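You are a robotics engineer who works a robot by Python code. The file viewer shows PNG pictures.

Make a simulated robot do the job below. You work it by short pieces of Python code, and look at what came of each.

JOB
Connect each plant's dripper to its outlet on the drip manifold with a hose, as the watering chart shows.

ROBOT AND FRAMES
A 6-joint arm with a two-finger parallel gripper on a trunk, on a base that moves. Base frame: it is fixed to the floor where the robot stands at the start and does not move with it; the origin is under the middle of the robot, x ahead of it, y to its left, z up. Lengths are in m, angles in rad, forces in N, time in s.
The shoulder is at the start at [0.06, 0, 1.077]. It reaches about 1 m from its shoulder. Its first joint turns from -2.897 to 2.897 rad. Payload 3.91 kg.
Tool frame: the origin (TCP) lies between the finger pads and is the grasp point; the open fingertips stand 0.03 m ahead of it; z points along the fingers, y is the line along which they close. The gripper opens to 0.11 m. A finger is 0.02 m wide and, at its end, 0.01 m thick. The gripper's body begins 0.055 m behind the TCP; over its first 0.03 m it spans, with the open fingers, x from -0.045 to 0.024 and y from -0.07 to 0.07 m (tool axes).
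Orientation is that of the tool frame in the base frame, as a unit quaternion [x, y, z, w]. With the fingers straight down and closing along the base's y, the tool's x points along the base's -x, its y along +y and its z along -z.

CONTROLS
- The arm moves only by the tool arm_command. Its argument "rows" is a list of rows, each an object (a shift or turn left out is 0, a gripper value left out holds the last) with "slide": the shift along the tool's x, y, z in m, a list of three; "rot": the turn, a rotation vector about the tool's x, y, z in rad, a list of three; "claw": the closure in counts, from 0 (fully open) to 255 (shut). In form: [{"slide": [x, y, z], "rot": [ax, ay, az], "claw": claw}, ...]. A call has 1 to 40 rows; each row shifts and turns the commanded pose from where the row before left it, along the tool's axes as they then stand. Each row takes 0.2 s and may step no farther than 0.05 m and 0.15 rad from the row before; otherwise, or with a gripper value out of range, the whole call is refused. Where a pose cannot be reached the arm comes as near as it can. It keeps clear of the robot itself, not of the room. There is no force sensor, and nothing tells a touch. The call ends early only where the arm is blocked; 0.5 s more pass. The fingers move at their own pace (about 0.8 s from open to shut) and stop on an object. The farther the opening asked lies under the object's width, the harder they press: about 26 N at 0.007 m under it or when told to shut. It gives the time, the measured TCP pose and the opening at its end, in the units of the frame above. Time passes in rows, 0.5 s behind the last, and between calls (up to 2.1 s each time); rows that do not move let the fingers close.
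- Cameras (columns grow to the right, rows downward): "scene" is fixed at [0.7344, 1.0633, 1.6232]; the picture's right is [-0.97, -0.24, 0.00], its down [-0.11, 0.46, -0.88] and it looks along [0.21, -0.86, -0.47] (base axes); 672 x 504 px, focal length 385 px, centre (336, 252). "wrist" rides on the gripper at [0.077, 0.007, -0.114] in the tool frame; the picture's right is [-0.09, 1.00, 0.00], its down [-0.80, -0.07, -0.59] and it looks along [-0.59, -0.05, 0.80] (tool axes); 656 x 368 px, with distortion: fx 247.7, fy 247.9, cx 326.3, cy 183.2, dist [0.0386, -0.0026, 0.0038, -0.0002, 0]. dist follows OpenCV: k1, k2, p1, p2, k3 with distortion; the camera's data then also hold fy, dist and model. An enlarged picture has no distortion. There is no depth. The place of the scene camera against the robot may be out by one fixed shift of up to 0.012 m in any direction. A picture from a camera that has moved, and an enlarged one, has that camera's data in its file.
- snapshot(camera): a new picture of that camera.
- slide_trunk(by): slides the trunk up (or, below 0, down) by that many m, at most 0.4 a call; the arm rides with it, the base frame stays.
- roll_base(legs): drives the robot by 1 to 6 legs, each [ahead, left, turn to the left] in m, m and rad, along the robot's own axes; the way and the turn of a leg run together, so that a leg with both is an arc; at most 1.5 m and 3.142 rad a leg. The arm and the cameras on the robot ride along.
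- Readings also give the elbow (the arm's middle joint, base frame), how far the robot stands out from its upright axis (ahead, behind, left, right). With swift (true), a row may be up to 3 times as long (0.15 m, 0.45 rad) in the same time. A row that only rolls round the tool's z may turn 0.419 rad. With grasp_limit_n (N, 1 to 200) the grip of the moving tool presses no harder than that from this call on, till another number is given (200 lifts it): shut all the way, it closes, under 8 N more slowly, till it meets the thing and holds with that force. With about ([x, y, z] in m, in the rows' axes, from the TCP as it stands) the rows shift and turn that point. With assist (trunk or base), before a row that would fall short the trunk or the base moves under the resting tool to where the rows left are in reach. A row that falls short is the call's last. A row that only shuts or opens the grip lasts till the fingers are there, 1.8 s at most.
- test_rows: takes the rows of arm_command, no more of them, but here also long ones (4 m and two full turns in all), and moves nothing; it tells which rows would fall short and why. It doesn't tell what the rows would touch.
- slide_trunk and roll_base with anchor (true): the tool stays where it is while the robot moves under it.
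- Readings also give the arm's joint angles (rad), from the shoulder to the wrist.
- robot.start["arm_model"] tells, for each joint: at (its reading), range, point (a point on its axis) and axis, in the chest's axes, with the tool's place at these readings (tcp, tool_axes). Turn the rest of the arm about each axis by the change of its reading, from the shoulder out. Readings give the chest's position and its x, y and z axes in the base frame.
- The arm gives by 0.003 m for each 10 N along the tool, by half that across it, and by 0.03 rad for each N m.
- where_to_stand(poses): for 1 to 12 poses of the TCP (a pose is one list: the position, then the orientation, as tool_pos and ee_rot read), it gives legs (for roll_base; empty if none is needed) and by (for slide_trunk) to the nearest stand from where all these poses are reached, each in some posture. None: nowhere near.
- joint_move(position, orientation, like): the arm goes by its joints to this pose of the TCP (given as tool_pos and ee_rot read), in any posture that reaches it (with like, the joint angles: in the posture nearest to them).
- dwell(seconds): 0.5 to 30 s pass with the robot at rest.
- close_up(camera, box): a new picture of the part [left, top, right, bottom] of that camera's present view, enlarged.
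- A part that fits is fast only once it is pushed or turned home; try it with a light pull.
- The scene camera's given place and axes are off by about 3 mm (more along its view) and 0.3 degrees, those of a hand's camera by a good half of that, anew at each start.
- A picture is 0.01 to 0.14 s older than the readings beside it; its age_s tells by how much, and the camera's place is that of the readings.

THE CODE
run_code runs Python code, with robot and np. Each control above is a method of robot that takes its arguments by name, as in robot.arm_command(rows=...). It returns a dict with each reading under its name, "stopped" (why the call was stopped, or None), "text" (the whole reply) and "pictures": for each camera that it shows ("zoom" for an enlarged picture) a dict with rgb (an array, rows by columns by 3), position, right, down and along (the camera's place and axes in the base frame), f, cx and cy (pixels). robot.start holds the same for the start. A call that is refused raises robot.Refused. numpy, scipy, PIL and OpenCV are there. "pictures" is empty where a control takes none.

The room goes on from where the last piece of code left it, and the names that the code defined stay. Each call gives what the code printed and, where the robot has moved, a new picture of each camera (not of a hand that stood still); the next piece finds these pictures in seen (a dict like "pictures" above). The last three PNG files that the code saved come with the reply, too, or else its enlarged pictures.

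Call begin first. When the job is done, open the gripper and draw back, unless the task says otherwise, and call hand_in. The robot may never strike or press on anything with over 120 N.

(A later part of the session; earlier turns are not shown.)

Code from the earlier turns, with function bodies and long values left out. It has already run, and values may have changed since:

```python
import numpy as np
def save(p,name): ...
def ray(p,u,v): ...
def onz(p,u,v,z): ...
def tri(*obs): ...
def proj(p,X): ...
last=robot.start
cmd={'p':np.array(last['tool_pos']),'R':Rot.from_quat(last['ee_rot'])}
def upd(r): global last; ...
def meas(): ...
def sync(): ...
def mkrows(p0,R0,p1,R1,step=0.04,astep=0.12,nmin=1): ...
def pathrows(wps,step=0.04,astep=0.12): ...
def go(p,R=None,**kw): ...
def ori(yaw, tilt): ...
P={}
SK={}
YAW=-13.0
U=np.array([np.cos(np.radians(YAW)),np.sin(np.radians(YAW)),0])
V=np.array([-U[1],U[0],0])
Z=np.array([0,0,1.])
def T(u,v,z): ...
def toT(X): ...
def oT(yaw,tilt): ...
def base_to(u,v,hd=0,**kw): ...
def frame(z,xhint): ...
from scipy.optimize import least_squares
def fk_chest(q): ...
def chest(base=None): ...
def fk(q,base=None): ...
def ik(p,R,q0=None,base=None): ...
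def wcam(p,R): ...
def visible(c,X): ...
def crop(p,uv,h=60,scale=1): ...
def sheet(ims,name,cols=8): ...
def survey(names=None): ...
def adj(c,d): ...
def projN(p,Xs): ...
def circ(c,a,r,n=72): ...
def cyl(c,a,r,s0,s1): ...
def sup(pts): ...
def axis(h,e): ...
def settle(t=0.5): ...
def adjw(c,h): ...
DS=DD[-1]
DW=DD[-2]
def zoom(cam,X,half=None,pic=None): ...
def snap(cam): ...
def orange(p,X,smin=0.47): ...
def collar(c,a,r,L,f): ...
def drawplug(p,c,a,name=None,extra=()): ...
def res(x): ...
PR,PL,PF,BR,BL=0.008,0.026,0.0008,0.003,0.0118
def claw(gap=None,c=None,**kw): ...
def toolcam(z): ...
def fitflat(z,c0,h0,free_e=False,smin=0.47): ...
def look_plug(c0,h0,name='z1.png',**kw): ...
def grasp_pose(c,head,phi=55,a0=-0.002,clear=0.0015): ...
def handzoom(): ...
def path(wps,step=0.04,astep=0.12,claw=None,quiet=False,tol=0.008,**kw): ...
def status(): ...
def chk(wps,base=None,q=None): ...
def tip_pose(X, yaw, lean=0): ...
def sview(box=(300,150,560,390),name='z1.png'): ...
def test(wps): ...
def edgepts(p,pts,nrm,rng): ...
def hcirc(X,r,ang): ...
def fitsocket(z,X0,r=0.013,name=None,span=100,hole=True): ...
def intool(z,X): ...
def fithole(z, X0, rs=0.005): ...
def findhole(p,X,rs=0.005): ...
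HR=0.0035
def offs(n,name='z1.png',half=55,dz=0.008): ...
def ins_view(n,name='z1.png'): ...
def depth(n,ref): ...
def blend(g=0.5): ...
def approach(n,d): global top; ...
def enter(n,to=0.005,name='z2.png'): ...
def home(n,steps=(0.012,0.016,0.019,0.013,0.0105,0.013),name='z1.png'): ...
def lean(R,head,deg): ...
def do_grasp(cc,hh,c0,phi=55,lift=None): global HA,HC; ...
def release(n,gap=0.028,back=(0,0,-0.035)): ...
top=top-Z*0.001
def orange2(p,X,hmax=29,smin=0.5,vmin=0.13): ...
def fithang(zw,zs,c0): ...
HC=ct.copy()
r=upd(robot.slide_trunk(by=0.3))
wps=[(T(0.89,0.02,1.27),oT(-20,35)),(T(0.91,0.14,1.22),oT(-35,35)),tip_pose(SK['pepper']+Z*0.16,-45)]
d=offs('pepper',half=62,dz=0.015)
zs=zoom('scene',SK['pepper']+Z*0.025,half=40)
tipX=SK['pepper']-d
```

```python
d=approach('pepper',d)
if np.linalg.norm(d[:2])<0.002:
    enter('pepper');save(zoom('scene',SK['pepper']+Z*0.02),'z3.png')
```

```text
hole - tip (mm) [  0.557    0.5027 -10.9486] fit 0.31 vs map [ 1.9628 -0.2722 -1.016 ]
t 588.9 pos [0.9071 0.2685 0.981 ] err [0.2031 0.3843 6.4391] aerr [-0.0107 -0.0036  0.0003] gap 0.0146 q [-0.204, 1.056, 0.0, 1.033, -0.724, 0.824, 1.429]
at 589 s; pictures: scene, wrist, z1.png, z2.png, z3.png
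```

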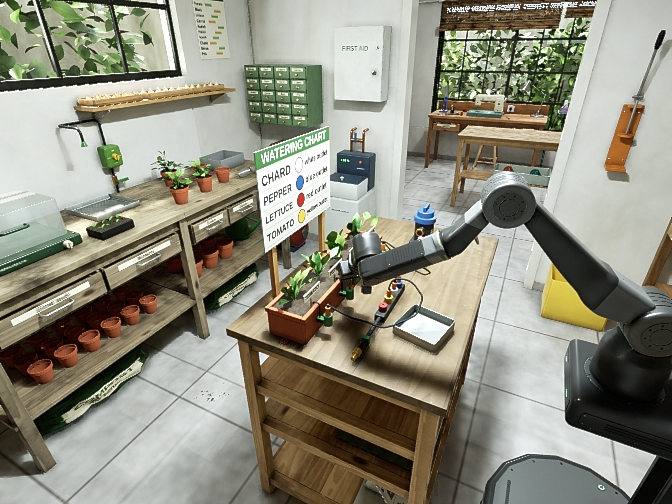

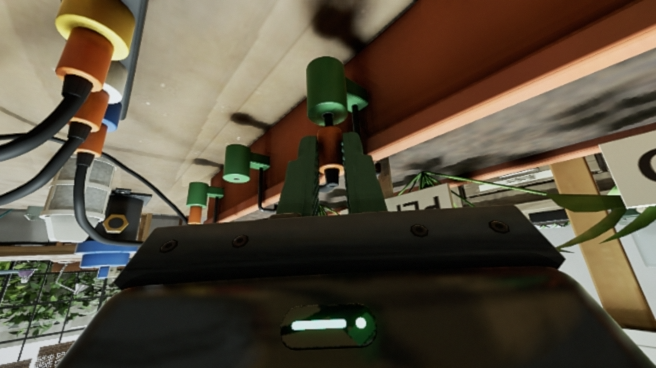

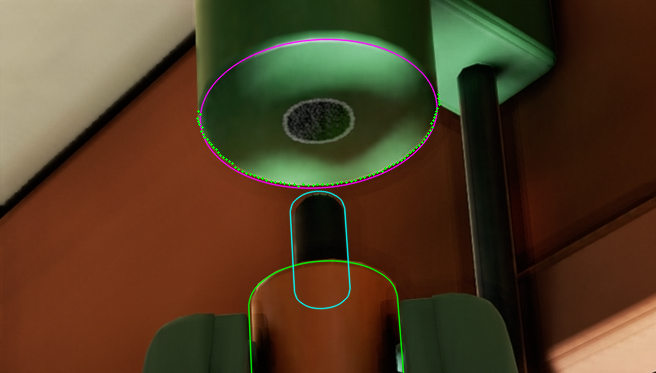

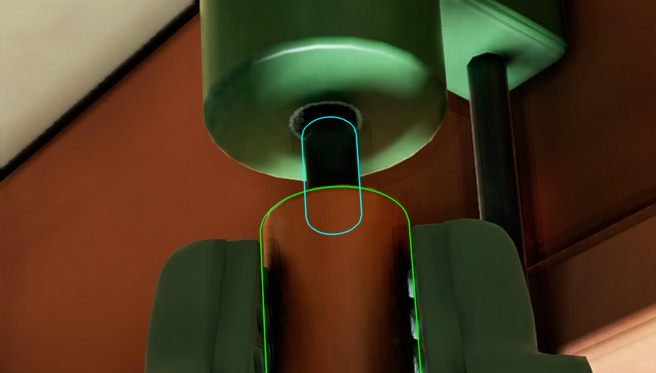

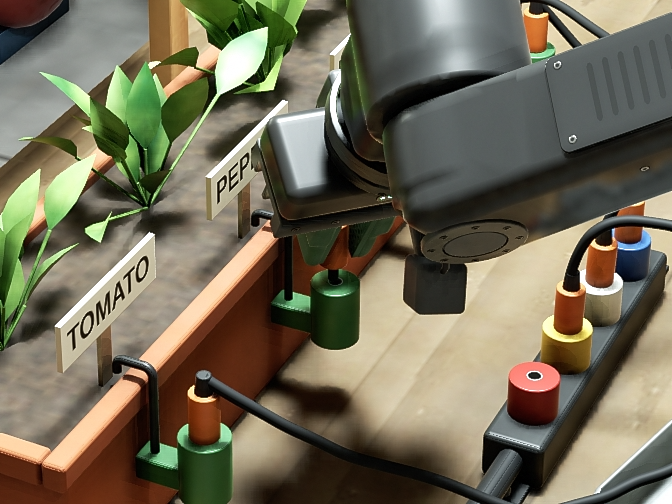

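```python
go(top+Z*0.004,step=0.003,tol=0.012);settle()
z=ins_view('pepper','z2.png')
d=offs('pepper','z1.png')
zs=zoom('scene',SK['pepper']+Z*0.01,half=30)
drawplug(zs,SK['pepper']-d+Z*(PL/2+BL),-Z,'z3.png',extra=[(hcirc(SK['pepper'],HR,np.linspace(0,6.28,30)),(255,0,255))])
```

```text
t 590.7 pos [0.9077 0.2682 0.9833] err [ 0.8028  0.0096 -0.2609] aerr [-0.0011  0.0006 -0.0001] gap 0.0146 q [-0.204, 1.045, 0.0, 1.033, -0.707, 0.831, 1.414]
hole - tip (mm) [ 1.364  -1.0219 -4.9177] fit 0.41 vs map [ 1.9473 -1.1175 -1.1411]
at 591 s; pictures: scene, wrist, z2.png, z1.png, z3.png
```

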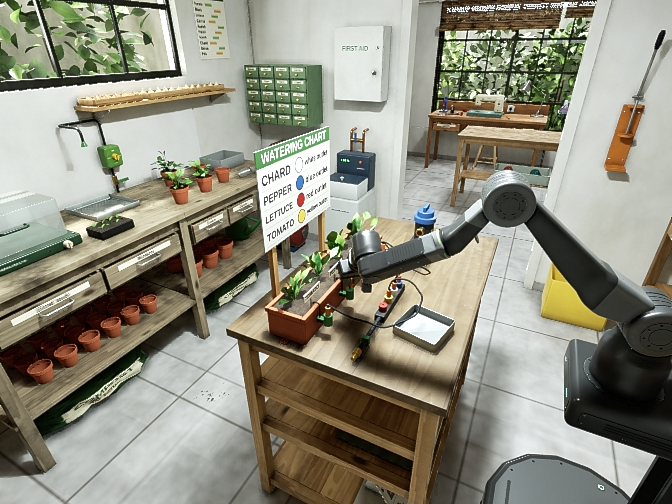

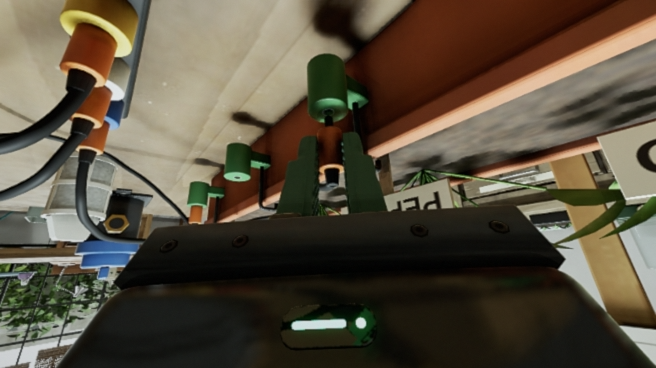

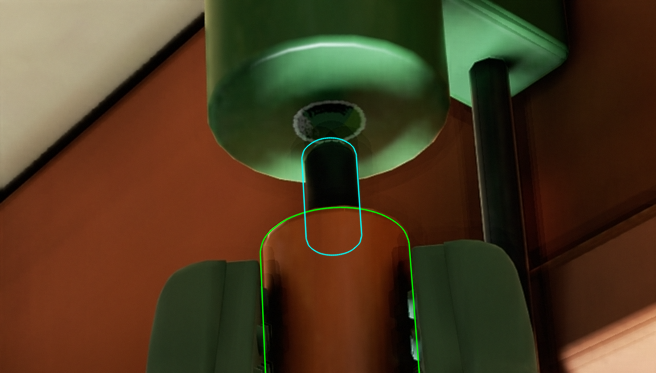

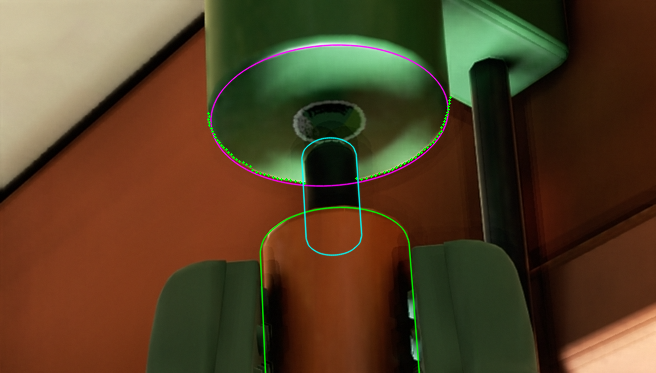

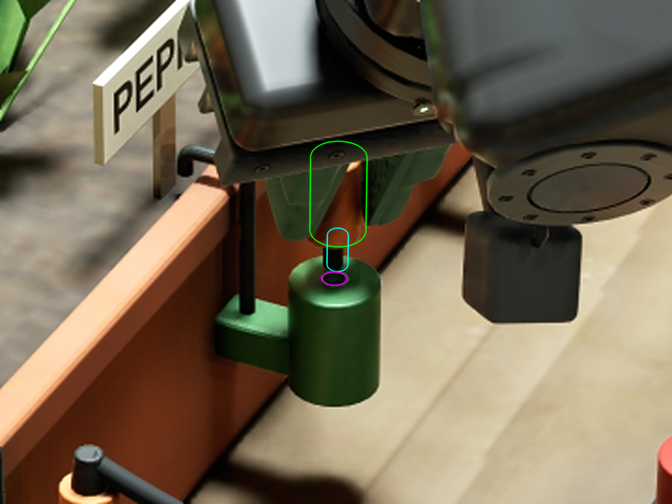

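```python
HC=HC+np.array([-0.49,0,0.87])*0.0015
fw=axis(-45,0)
top=cmd['p']-fw*0.0019-Z*0.0024
go(top+Z*0.0015,step=0.002,quiet=True)
home('pepper',steps=(0.0,0.002,0.004))
```

```text
0.0 lag mm -1.0
0.002 lag mm -0.4
0.004 lag mm 1.6
at 595 s; pictures: scene, wrist, z1.png
```

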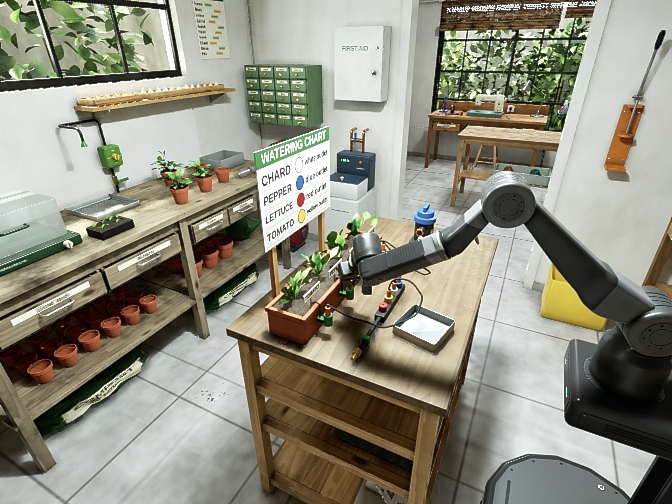

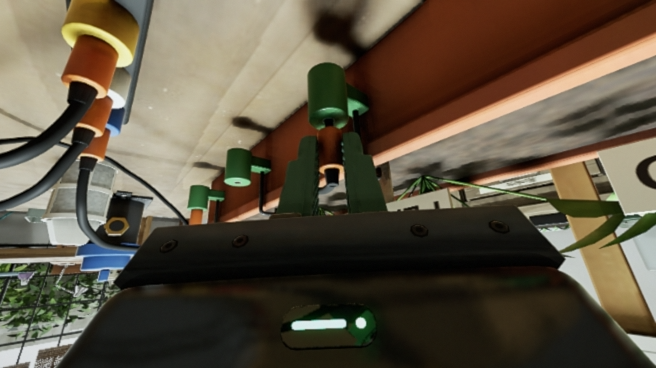

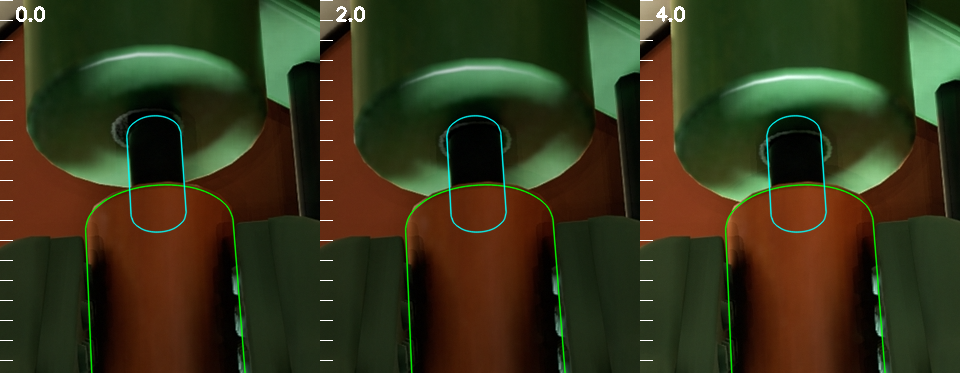

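```python
top=top+cmd['R'].apply([0,-0.0005,0])
home('pepper',steps=(0.007,0.009,0.012),name='z1.png')
home('pepper',steps=(0.016,0.019,0.0205,0.013,0.0105,0.013),name='z2.png')
```

```text
0.007 lag mm 0.3
0.009 lag mm 3.7
0.012 lag mm 5.1
0.016 lag mm 3.8
0.019 lag mm 6.7
0.0205 lag mm 8.1
0.013 lag mm 0.8
0.0105 lag mm -1.7
0.013 lag mm 0.8
at 609 s; pictures: scene, wrist, z1.png, z2.png
```

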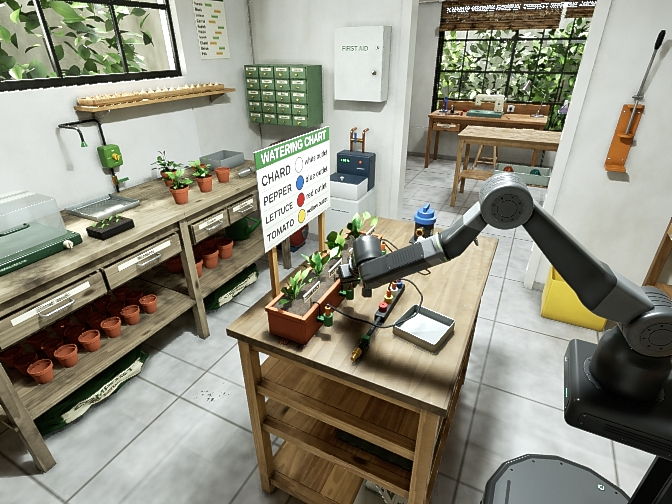

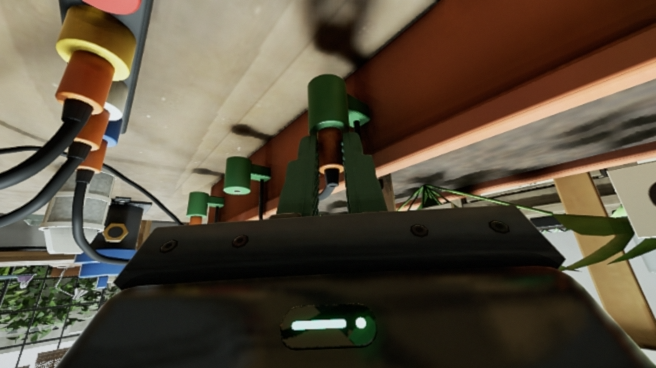

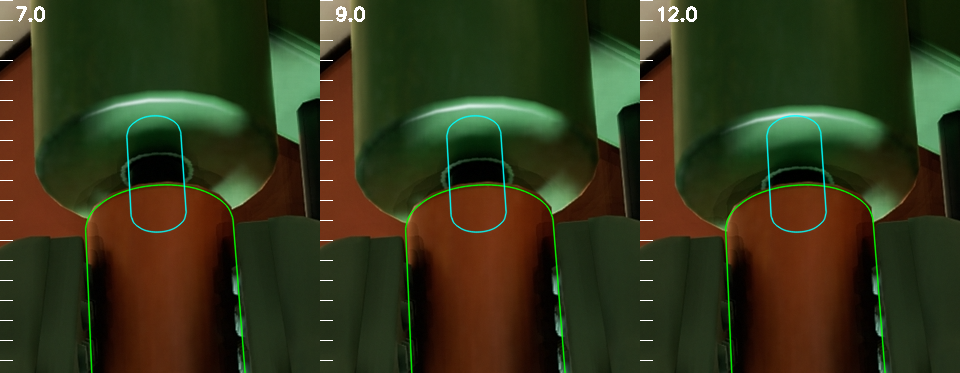

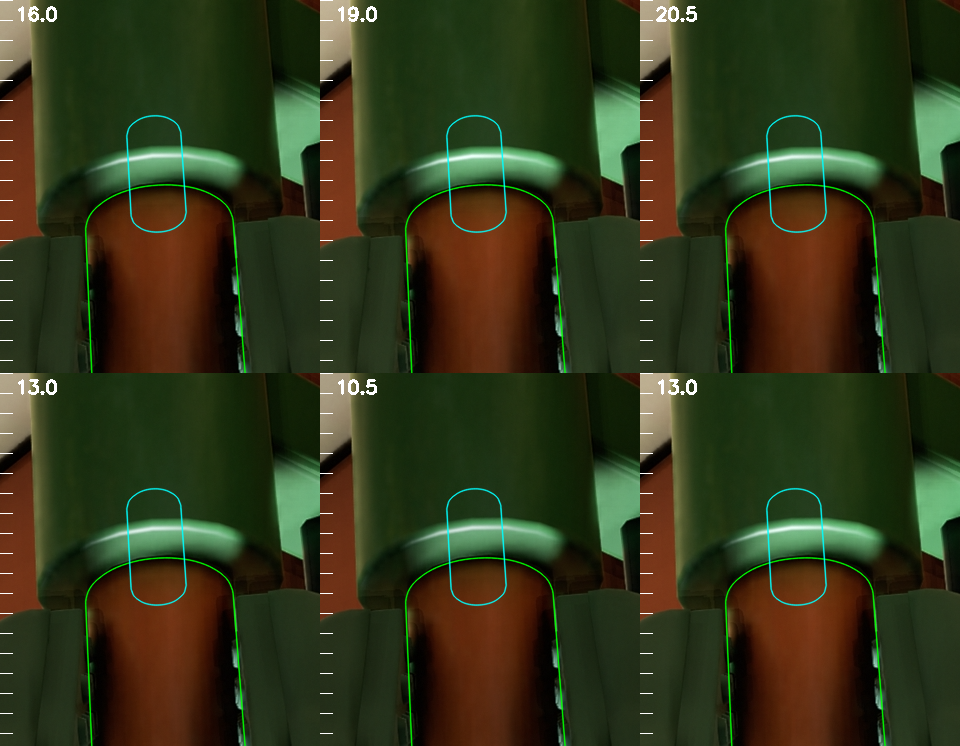

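```python
release('pepper',gap=0.028,back=(0.008,0,-0.035))
wps=[(cmd['p']+T(-0.02,0.02,0.1),None),(T(0.78,0.14,1.22),oT(0,-3))]
if test(wps): path(wps,step=0.03);blend(0.7)
claw(0.11);settle();sview((280,190,520,390),name='z1.png')
z=robot.close_up(camera='wrist',box=[150,0,510,200])['pictures']['zoom'];save(z,'z2.png');P['top3']=adjw(z,DW)
```

```text
gap 0.0285 None
5 every row is in reach
t 615.7 pos [0.7791 0.1408 1.2214] err [-0.8975  0.7678  1.4   ] aerr [-0.0004 -0.004   0.0003] gap 0.0285 q [0.096, 0.775, 0.0, 0.637, -0.005, 1.777, -0.099]
gap 0.1096 None
at 618 s; pictures: scene, wrist, z3.png, z1.png, z2.png
```

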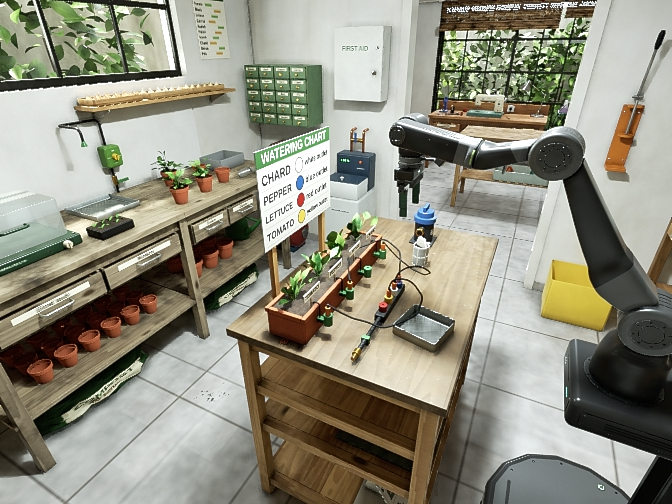

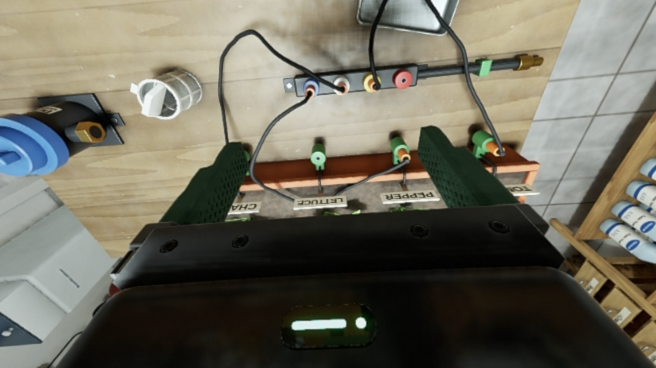

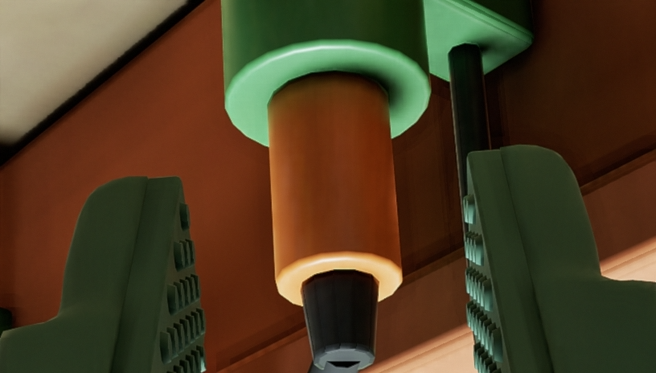

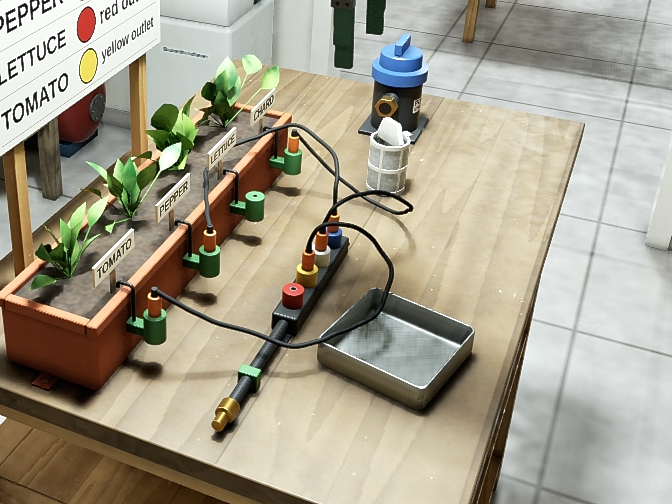

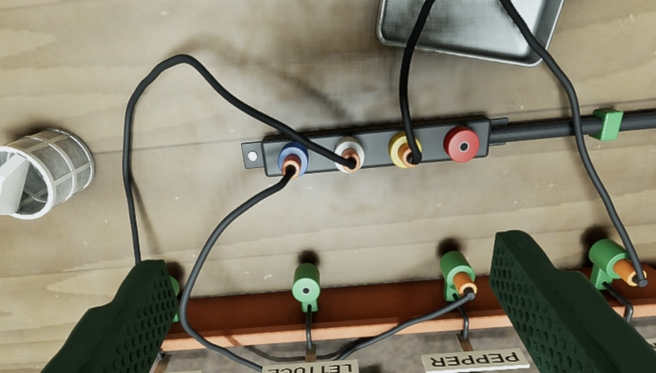

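```python
go(T(0.58,0.265,1.27),oT(0,10),quiet=True)
r=base_to(0.16,0.25);r=base_to(0.16,-0.86);print(r['stands out'])
```

```text
base [0.1609 0.2512 0.    ] -0.4645081855743456 None tool [0.6361 0.2492 1.2703]
base [ 0.1689 -0.86    0.    ] -0.5218039650874271 None tool [ 0.6397 -0.8621  1.2704]
[0.506, 0.28, 0.28, 0.28]
at 626 s; pictures: scene, wrist
```

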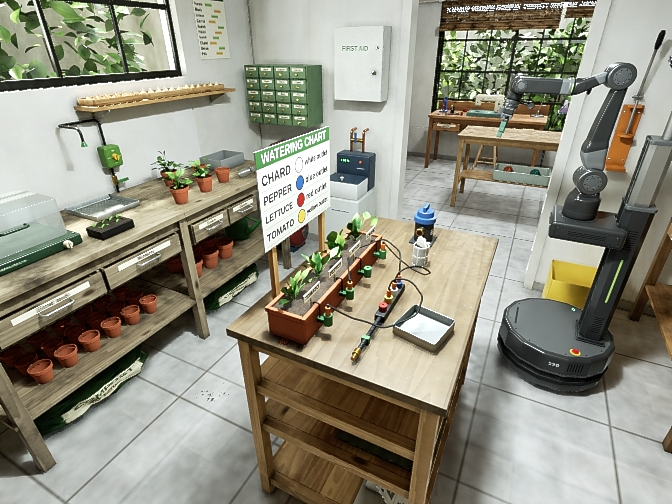

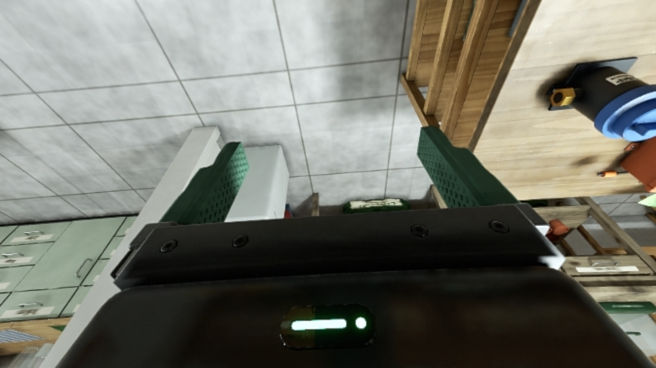

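```python
r=base_to(1.09,-0.88)
r=upd(robot.roll_base(legs=[[0,0,float(np.radians(YAW+90)-last['robot x, y, heading'][2])]]));sync()
x,y,h=last['robot x, y, heading'];print(toT([x,y,0]),np.degrees(h)-YAW,r['stopped'],toT(cmd['p']))
wps=[(T(1.105,-0.33,1.1),oT(90,25))]
if test(wps): path(wps,claw=185,step=0.03);settle();blend(0.6)
c0=T(1.105,-0.136,0.869)
cc,hh,ct,at=look_plug(c0,-90)
P['w7']=snap('wrist')
```

```text
base [ 1.0856 -0.8727  0.    ] 0.16574538906955993 None tool [ 1.5552 -0.8738  1.2702]
[ 1.0861 -0.8728  0.    ] 90.40659812217422 None [ 1.0823 -0.4008  1.2702]
2 every row is in reach
t 637.3 pos [ 1.1055 -0.33    1.1001] err [0.4628 0.0176 0.1   ] aerr [-0.0001  0.0014 -0.0021] gap 0.0307 q [-0.106, 0.34, 0.0, 1.733, -0.08, 0.634, 0.168]
plug [ 1.1095 -0.0856  0.8346] head -91.1 el 0.0 rms 4.1 | by cmd [ 1.1107 -0.0851  0.8337] -91.0 | tool [-109.2104   -5.262   345.3281] [ 0.9052  0.0166 -0.4243]
at 638 s; pictures: scene, wrist, z1.png
```

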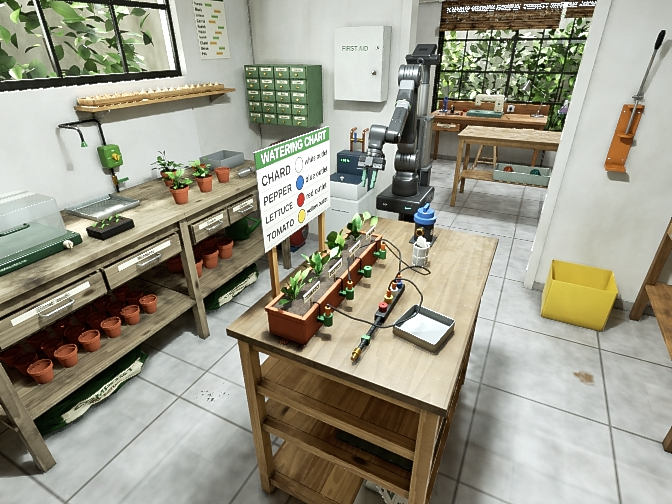

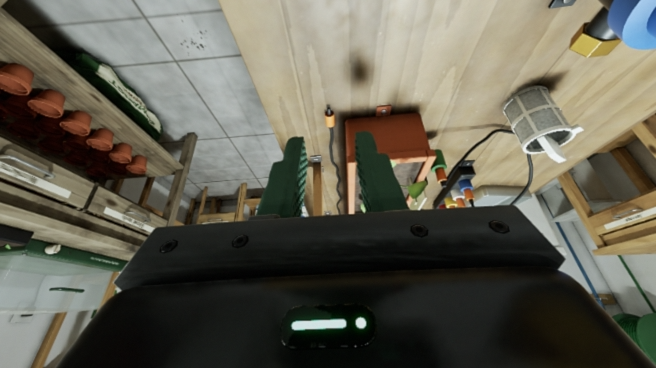

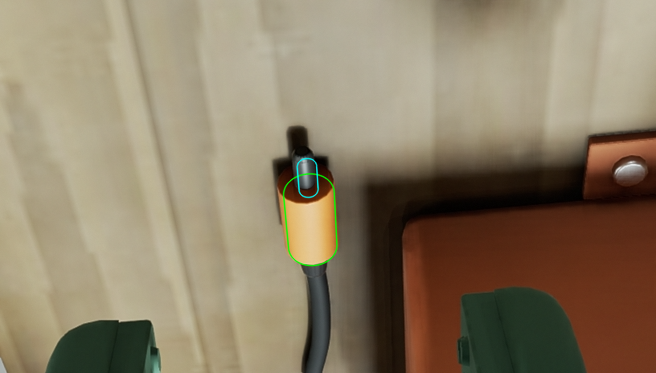

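```python
z=zoom('wrist',c0)
print('collar',toT(onz(z,309,215,0.869)),'tip',toT(onz(z,303,155,0.869)),'hose',toT(onz(z,314,270,0.869)),'planter foot',toT(onz(z,404,225,0.861)))
w=P['w7'];print('rim corner',toT(onz(w,347,160,0.945)),'post',toT(onz(w,316,158,0.863)))
zs=adj(robot.close_up(camera='scene',box=[240,200,400,320])['pictures']['zoom'],DS);wa=adjw(P['w2za'],DW)
for a,b in (((562,86),(281,265)),((531,62),(255,305)),((562,86),(255,305)),((531,62),(281,265))):
    X,e=tri((zs,*a),(wa,*b));print(toT(X),e)
save(zs,'z1.png')
```

```text
collar [ 1.1088 -0.1253  0.869 ] tip [ 1.1088 -0.1488  0.869 ] hose [ 1.109  -0.1016  0.869 ] planter foot [ 1.0811 -0.109   0.861 ]
rim corner [ 1.0851 -0.1088  0.945 ] post [ 1.1475 -0.0019  0.863 ]
[ 0.9906 -0.1242  1.0101] [0.0014 0.0014]
[ 1.0449 -0.1758  1.0063] [0.0005 0.0005]
[ 1.0167 -0.1629  1.0077] [0.0176 0.0176]
[ 1.0129 -0.1303  1.0131] [0.0195 0.0195]
at 638 s; pictures: z1.png
```

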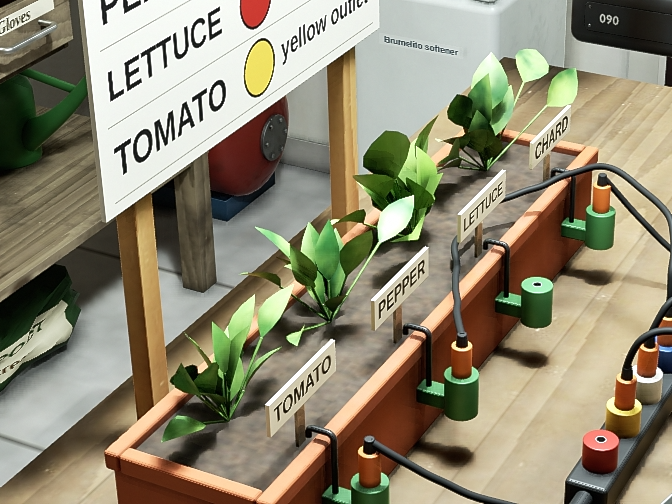

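```python
c4=T(1.1088,-0.1253,0.869)
def rev_pose(c,head,tilt=42,a0=0.003,clear=0.002):
    R=oT(head+180,tilt);corner=np.array([c[0],c[1],c[2]-PR+clear])+axis(head,0)*a0
    return corner-R.apply([0.01,0,0.03]),R
gp,gR=rev_pose(c4,-90)
go(T(1.105,-0.36,1.24),oT(90,35),quiet=True)
r=upd(robot.slide_trunk(by=-0.22));sync();print(r['stopped'],toT(cmd['p']))
wps=[(gp-V*0.14+Z*0.06,gR),(gp-V*0.07+Z*0.025,gR)]
chk(wps+[(gp,gR),(gp-V*0.25+Z*0.03,gR)])
if test(wps):
    path(wps,step=0.02,claw=188);settle();blend(0.6)
    z=zoom('wrist',c4,half=70);save(z,'z1.png');sview((330,170,450,280),'z2.png')
```

```text
None [ 1.103  -0.3587  1.0215]
[ 1.109 -0.281  0.952] q [-0.1   0.29  0.    1.68 -0.16  0.44  0.22] err 0.0000 margin 0.97 dq 0.37
[ 1.109 -0.211  0.917] q [-0.08  0.48  0.    1.54 -0.15  0.4   0.2 ] err 0.0000 margin 1.12 dq 0.19
[ 1.109 -0.141  0.892] q [-0.07  0.65  0.    1.34 -0.12  0.43  0.17] err 0.0000 margin 1.31 dq 0.20
[ 1.109 -0.391  0.922] q [-0.13  0.09  0.    2.03 -0.3   0.31  0.38] err 0.0000 margin 0.62 dq 0.20
3 every row is in reach
t 645.1 pos [ 1.1097 -0.2102  0.9173] err [0.9164 0.7881 0.3143] aerr [ 0.0003 -0.0064 -0.0018] gap 0.0286 q [-0.079, 0.478, 0.0, 1.545, -0.164, 0.389, 0.211]
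at 646 s; pictures: scene, wrist, z1.png, z2.png
```

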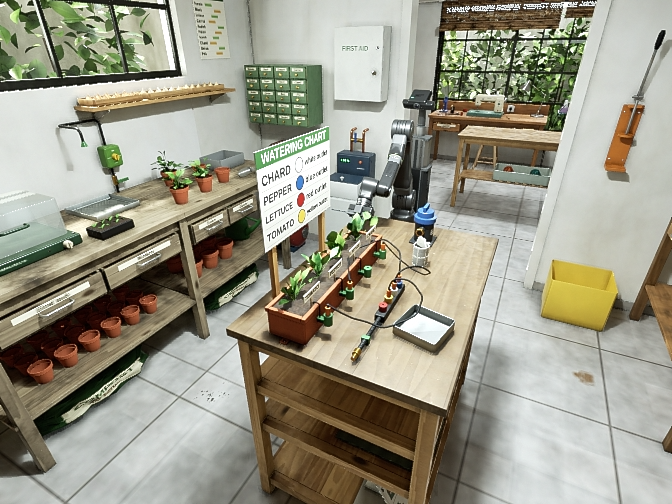

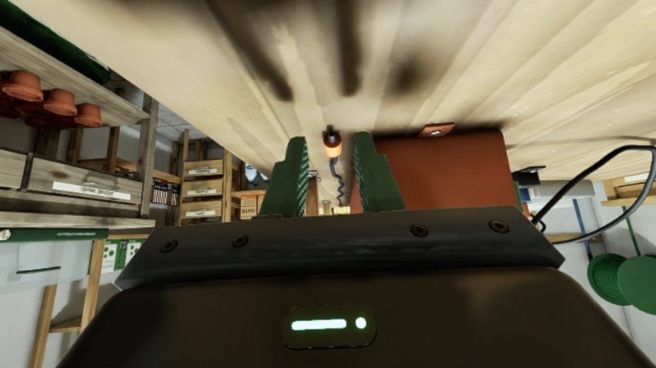

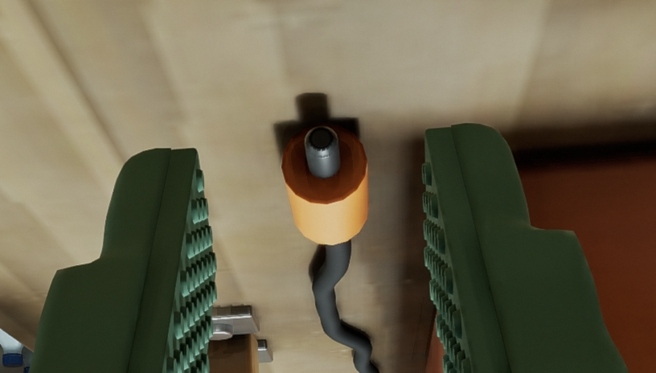

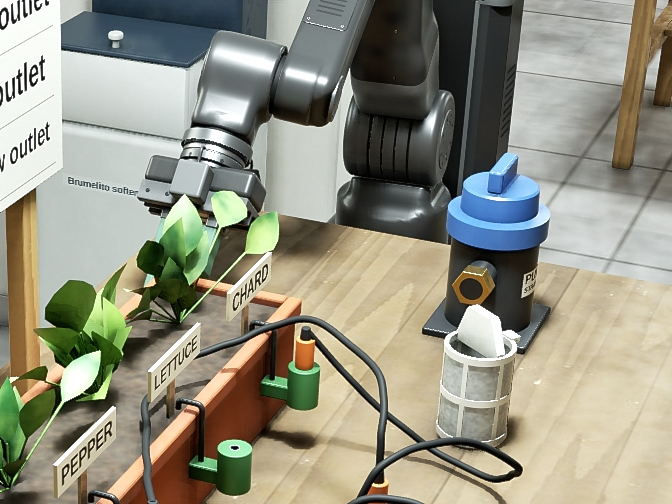

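```python
def fit2(z,c0,h0,name='z1.png'):
    s_=sup(orange2(z,c0,hmax=33,smin=0.6))+0.5
    s=least_squares(lambda x:sup(projN(z,collar(x[:3]/1000,axis(x[3],0),PR,PL,PF)))-s_,np.r_[c0*1000,h0],loss='soft_l1',jac='3-point')
    c=s.x[:3]/1000;drawplug(z,c,axis(s.x[3],0),name);ct=intool(z,c);cc=cmd['p']+cmd['R'].apply(ct)
    print(toT(c),s.x[3],'rms',np.sqrt(np.mean(s.fun**2)),'cmd',toT(cc),'tool',ct*1000);return cc,s.x[3],ct
cc,hh,ct=fit2(z,c4,-90)
if np.linalg.norm(cc-c4)<0.008:
    cc=0.5*(cc+c4)+U*((cc-c4)@U)*0.5
    gp,gR=rev_pose(cc,-90)
    path([(gp-V*0.012+Z*0.018,gR),(gp+Z*0.006,gR)],step=0.008);settle()
    z=zoom('wrist',c4,half=70);cc,hh,ct=fit2(z,c4,-90,'z2.png')
```

```text
[ 1.1086 -0.1231  0.8664] -89.98622982908007 rms 2.4400764090035674 cmd [ 1.109  -0.1232  0.8679] tool [-31.3968   0.613   94.4506]
t 649.0 pos [ 1.1098 -0.1403  0.8986] err [ 0.8459 -0.4715  1.1647] aerr [ 0.0063 -0.0043  0.0068] gap 0.0286 q [-0.068, 0.637, 0.0, 1.344, -0.113, 0.422, 0.15]
[ 1.1089 -0.1254  0.8679] -90.08352237330668 rms 2.564673115374409 cmd [ 1.1089 -0.1232  0.8663] tool [ 8.4356  0.057  34.2712]
at 650 s; pictures: scene, wrist, z1.png, z2.png
```

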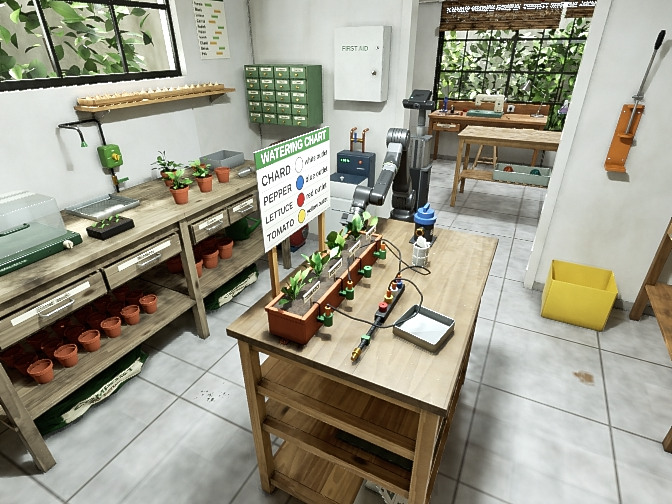

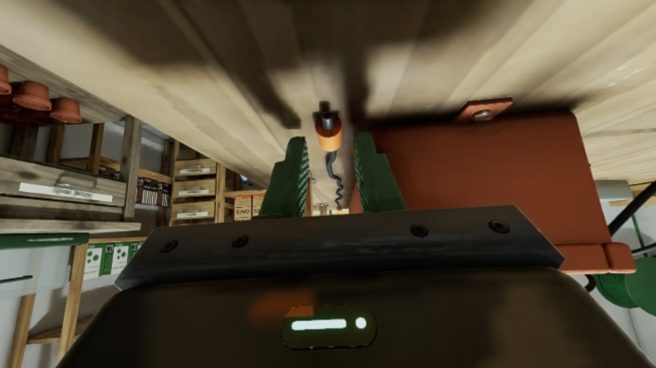

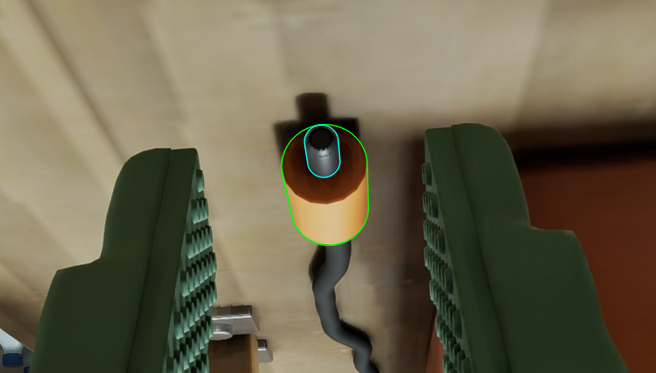

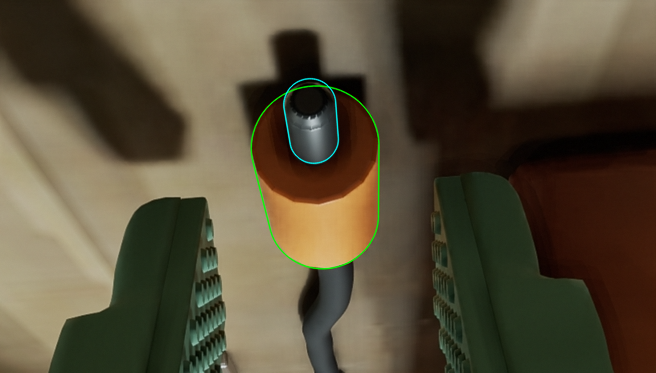

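```python
go(cmd['p']-Z*0.0078,step=0.003);settle()
claw(0.02);claw(c=255);settle();save(handzoom(),'z1.png')
gp=cmd['p'].copy()
path([(gp+Z*0.012-V*0.01,None),(gp+Z*0.025-V*0.12,None)],step=0.01);save(handzoom(),'z2.png')
```

```text
t 650.5 pos [ 1.1088 -0.1413  0.8898] err [-0.1659 -1.4235  0.1647] aerr [ 0.0063 -0.0043  0.0068] gap 0.0286 q [-0.066, 0.648, 0.0, 1.353, -0.115, 0.403, 0.152]
gap 0.02 None
gap 0.0144 None
t 656.3 pos [ 1.1097 -0.2602  0.9136] err [ 0.7147 -0.3741 -1.0353] aerr [ 0.0047 -0.0023  0.0061] gap 0.0144 q [-0.084, 0.38, 0.0, 1.698, -0.178, 0.33, 0.229]
at 656 s; pictures: scene, wrist, z1.png, z2.png
```

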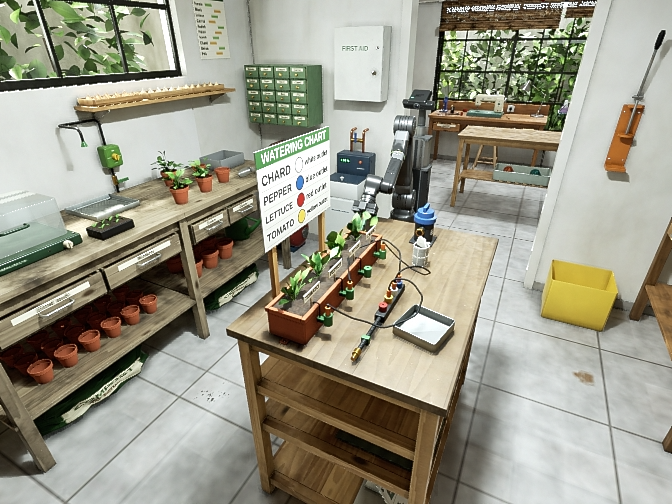

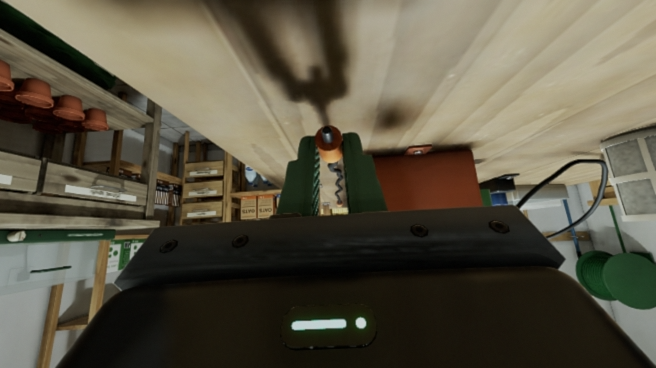

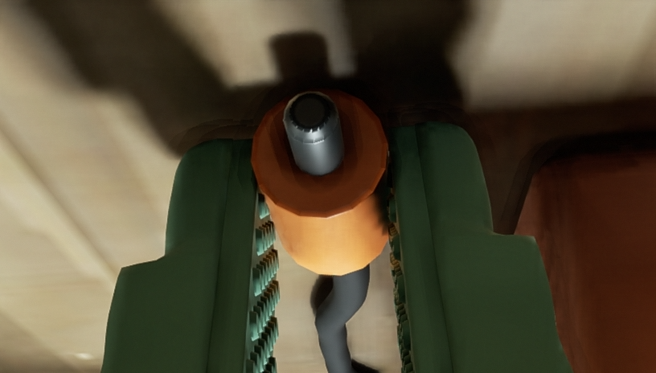

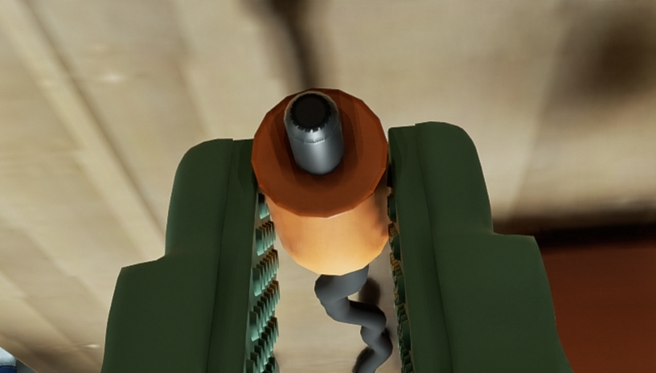

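```python
wps=[(T(1.109,-0.45,0.95),oT(90,20))]
chk(wps)
if test(wps):
    path(wps,step=0.012);save(handzoom(),'z1.png')
    r=upd(robot.slide_trunk(by=0.11));sync();print(r['stopped'],toT(cmd['p']));save(snap('wrist'),'z2.png')
    r=upd(robot.slide_trunk(by=0.11));sync();print(r['stopped'],toT(cmd['p']));sview((320,120,470,280),'z3.png')
```

```text
[ 1.109 -0.45   0.95 ] q [-0.13  0.01  0.    1.84 -0.06  0.94  0.16] err 0.0000 margin 0.81 dq 0.21
2 every row is in reach
t 660.9 pos [ 1.1096 -0.4506  0.948 ] err [ 0.6116 -0.6416 -2.    ] aerr [ 0.0086 -0.0001  0.0097] gap 0.0145 q [-0.126, 0.005, 0.0, 1.854, -0.052, 0.929, 0.148]
None [ 1.1101 -0.4504  1.0576]
None [ 1.109  -0.4509  1.168 ]
at 665 s; pictures: scene, wrist, z1.png, z2.png, z3.png
```

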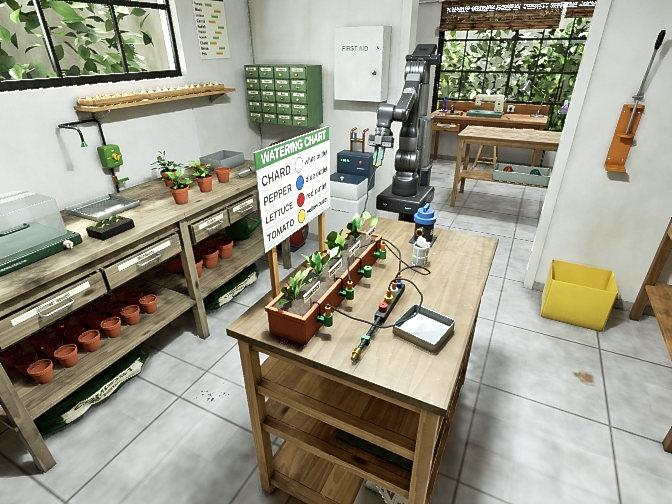

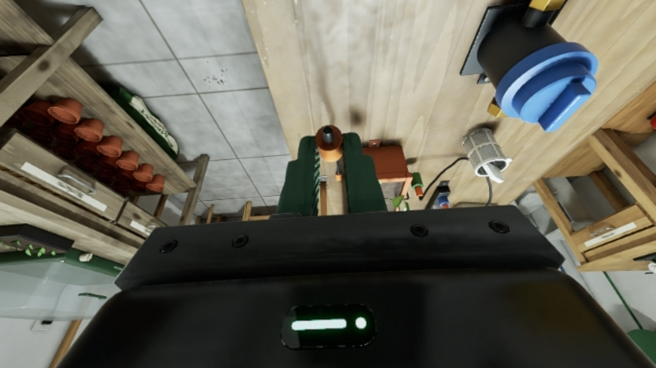

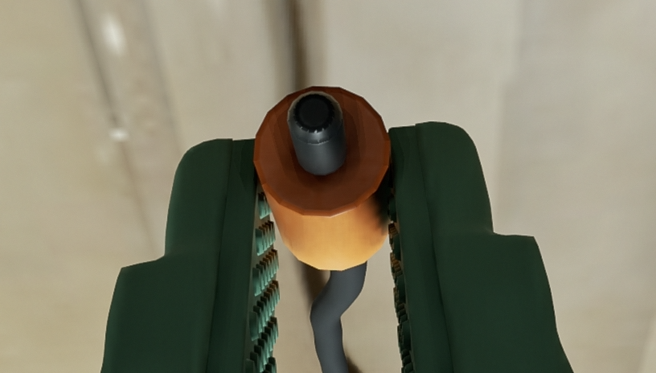

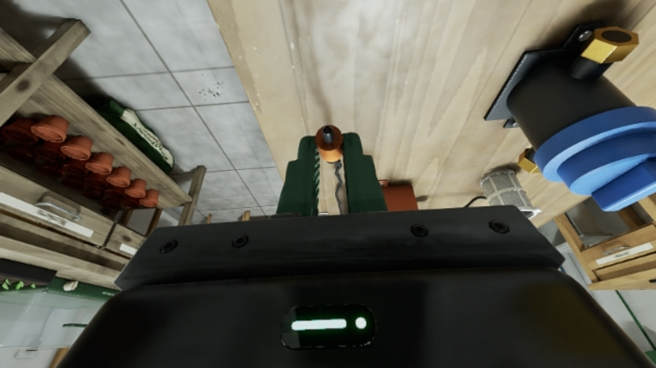

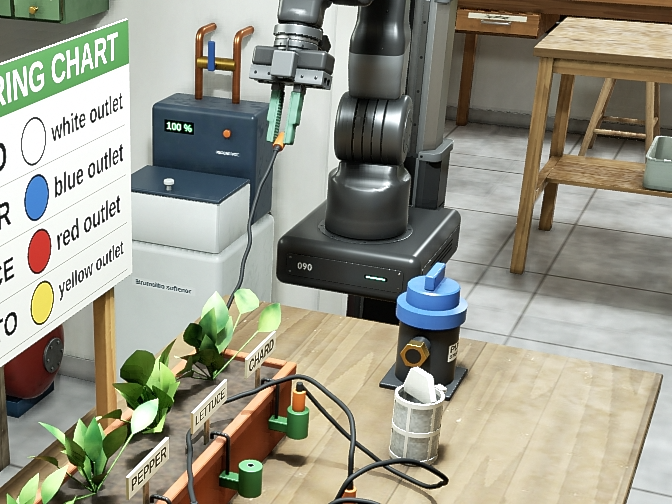

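```python
wps=[(T(1.109,-0.44,1.32),oT(90,15)),(T(1.109,-0.40,1.47),oT(90,24))]
chk(wps)
if test(wps):
    path(wps[:1],step=0.012);save(snap('wrist'),'z2.png')
    path(wps[1:],step=0.012);settle(1.5);sview((300,40,480,280),'z1.png')
```

```text
[ 1.109 -0.44   1.32 ] q [-0.12  0.    0.    1.41 -0.03  1.47  0.13] err 0.0000 margin 0.53 dq 0.28
[ 1.109 -0.4    1.47 ] q [-0.12  0.1   0.    0.93 -0.05  1.7   0.11] err 0.0000 margin 0.30 dq 0.26
4 every row is in reach
t 667.7 pos [ 1.1109 -0.4406  1.3219] err [ 1.8848 -0.5978  1.9   ] aerr [-0.0018 -0.0004 -0.0078] gap 0.0145 q [-0.112, 0.003, 0.0, 1.398, -0.031, 1.484, 0.122]
t 671.6 pos [ 1.1092 -0.3974  1.47  ] err [0.2168 2.6351 0.    ] aerr [-0.0016 -0.0012 -0.0053] gap 0.0145 q [-0.115, 0.101, 0.0, 0.918, -0.054, 1.709, 0.108]
at 675 s; pictures: scene, wrist, z2.png, z1.png
```

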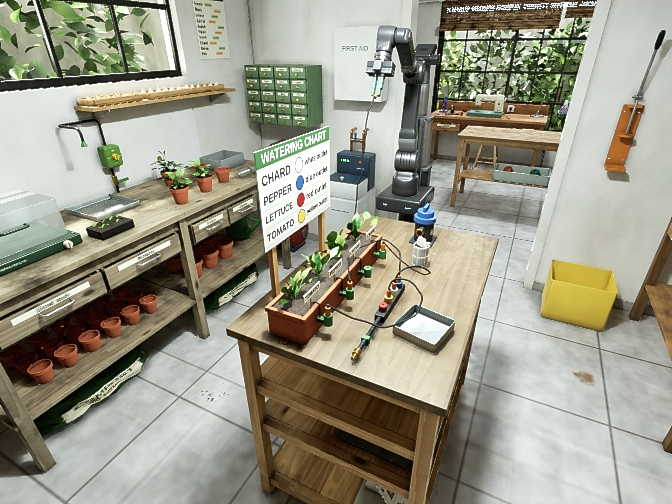

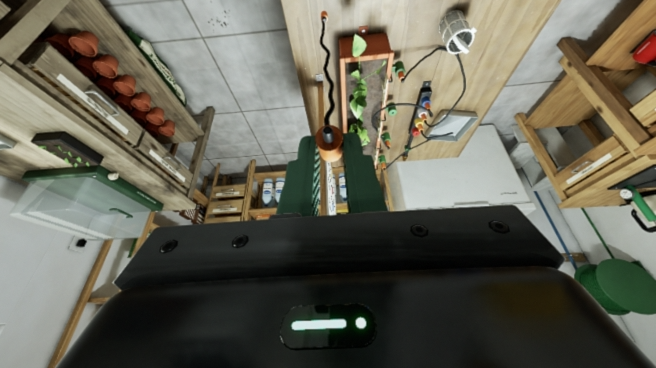

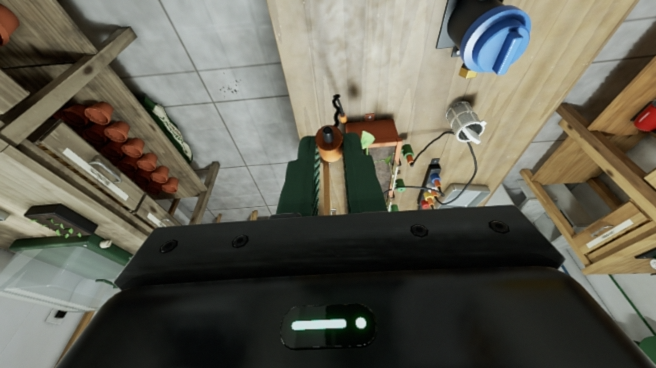

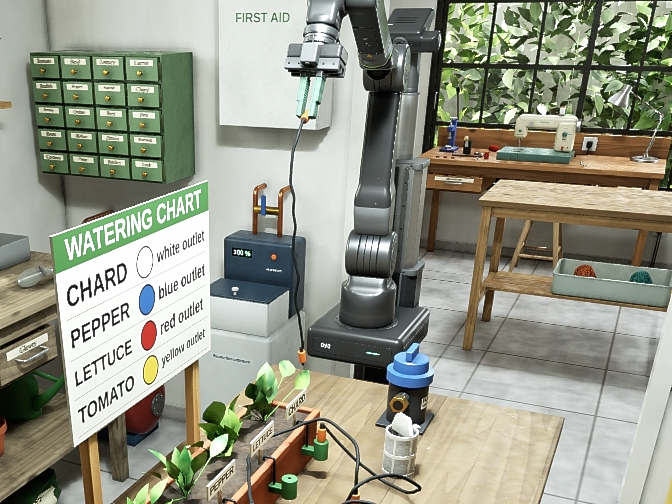

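```python
h=last['robot x, y, heading'][2];dh=float(np.radians(YAW)-h)
r=upd(robot.roll_base(legs=[[0,0,dh/3]]*3));sync();print(r['stopped']);settle(1)
r=base_to(0.16,-0.87);settle(1);blend(0.5)
wps=[(T(0.61,-0.87,1.46),lean(oT(90,8),0,22))]
chk(wps)
if test(wps): path(wps,step=0.015,astep=0.06);settle(1.5)
```

```text
None
base [ 0.1469 -0.8734  0.    ] 0.9105905227396303 None tool [ 0.6215 -0.8943  1.4702]
[ 0.61 -0.87  1.46] q [-0.11  0.08  0.    0.95  0.09  1.72 -1.44] err 0.0000 margin 0.29 dq 0.22
5 every row is in reach
t 697.4 pos [ 0.6088 -0.8706  1.4603] err [-1.1636 -0.5538  0.3   ] aerr [ 0.0013  0.0004 -0.0041] gap 0.0146 q [-0.101, 0.075, 0.0, 0.948, 0.096, 1.723, -1.44]
at 700 s; pictures: scene, wrist
```

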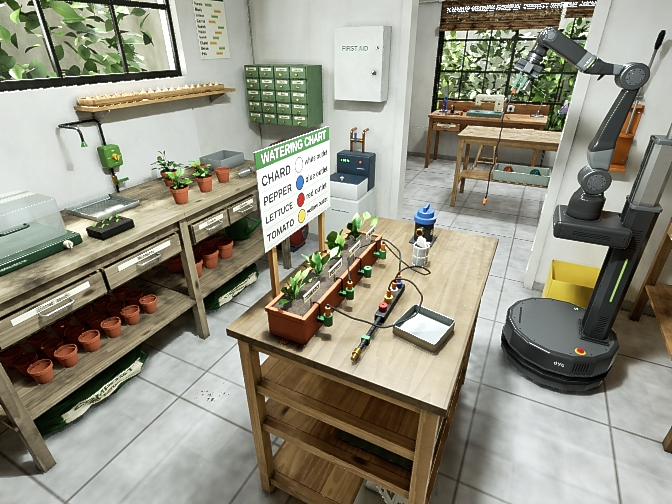

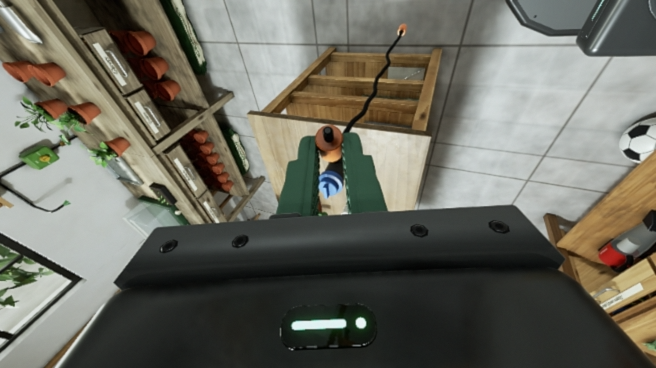

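```python
r=base_to(0.165,-0.5);r=base_to(0.165,-0.05);settle(2.5)
w=snap('wrist');s_=snap('scene')
```

```text
base [ 0.1639 -0.5031  0.    ] 0.10844960955647664 None tool [ 0.6253 -0.5091  1.4588]
base [ 0.1663 -0.0555  0.    ] 0.16574538906955993 None tool [ 0.6262 -0.058   1.4607]
at 710 s; pictures: scene, wrist
```

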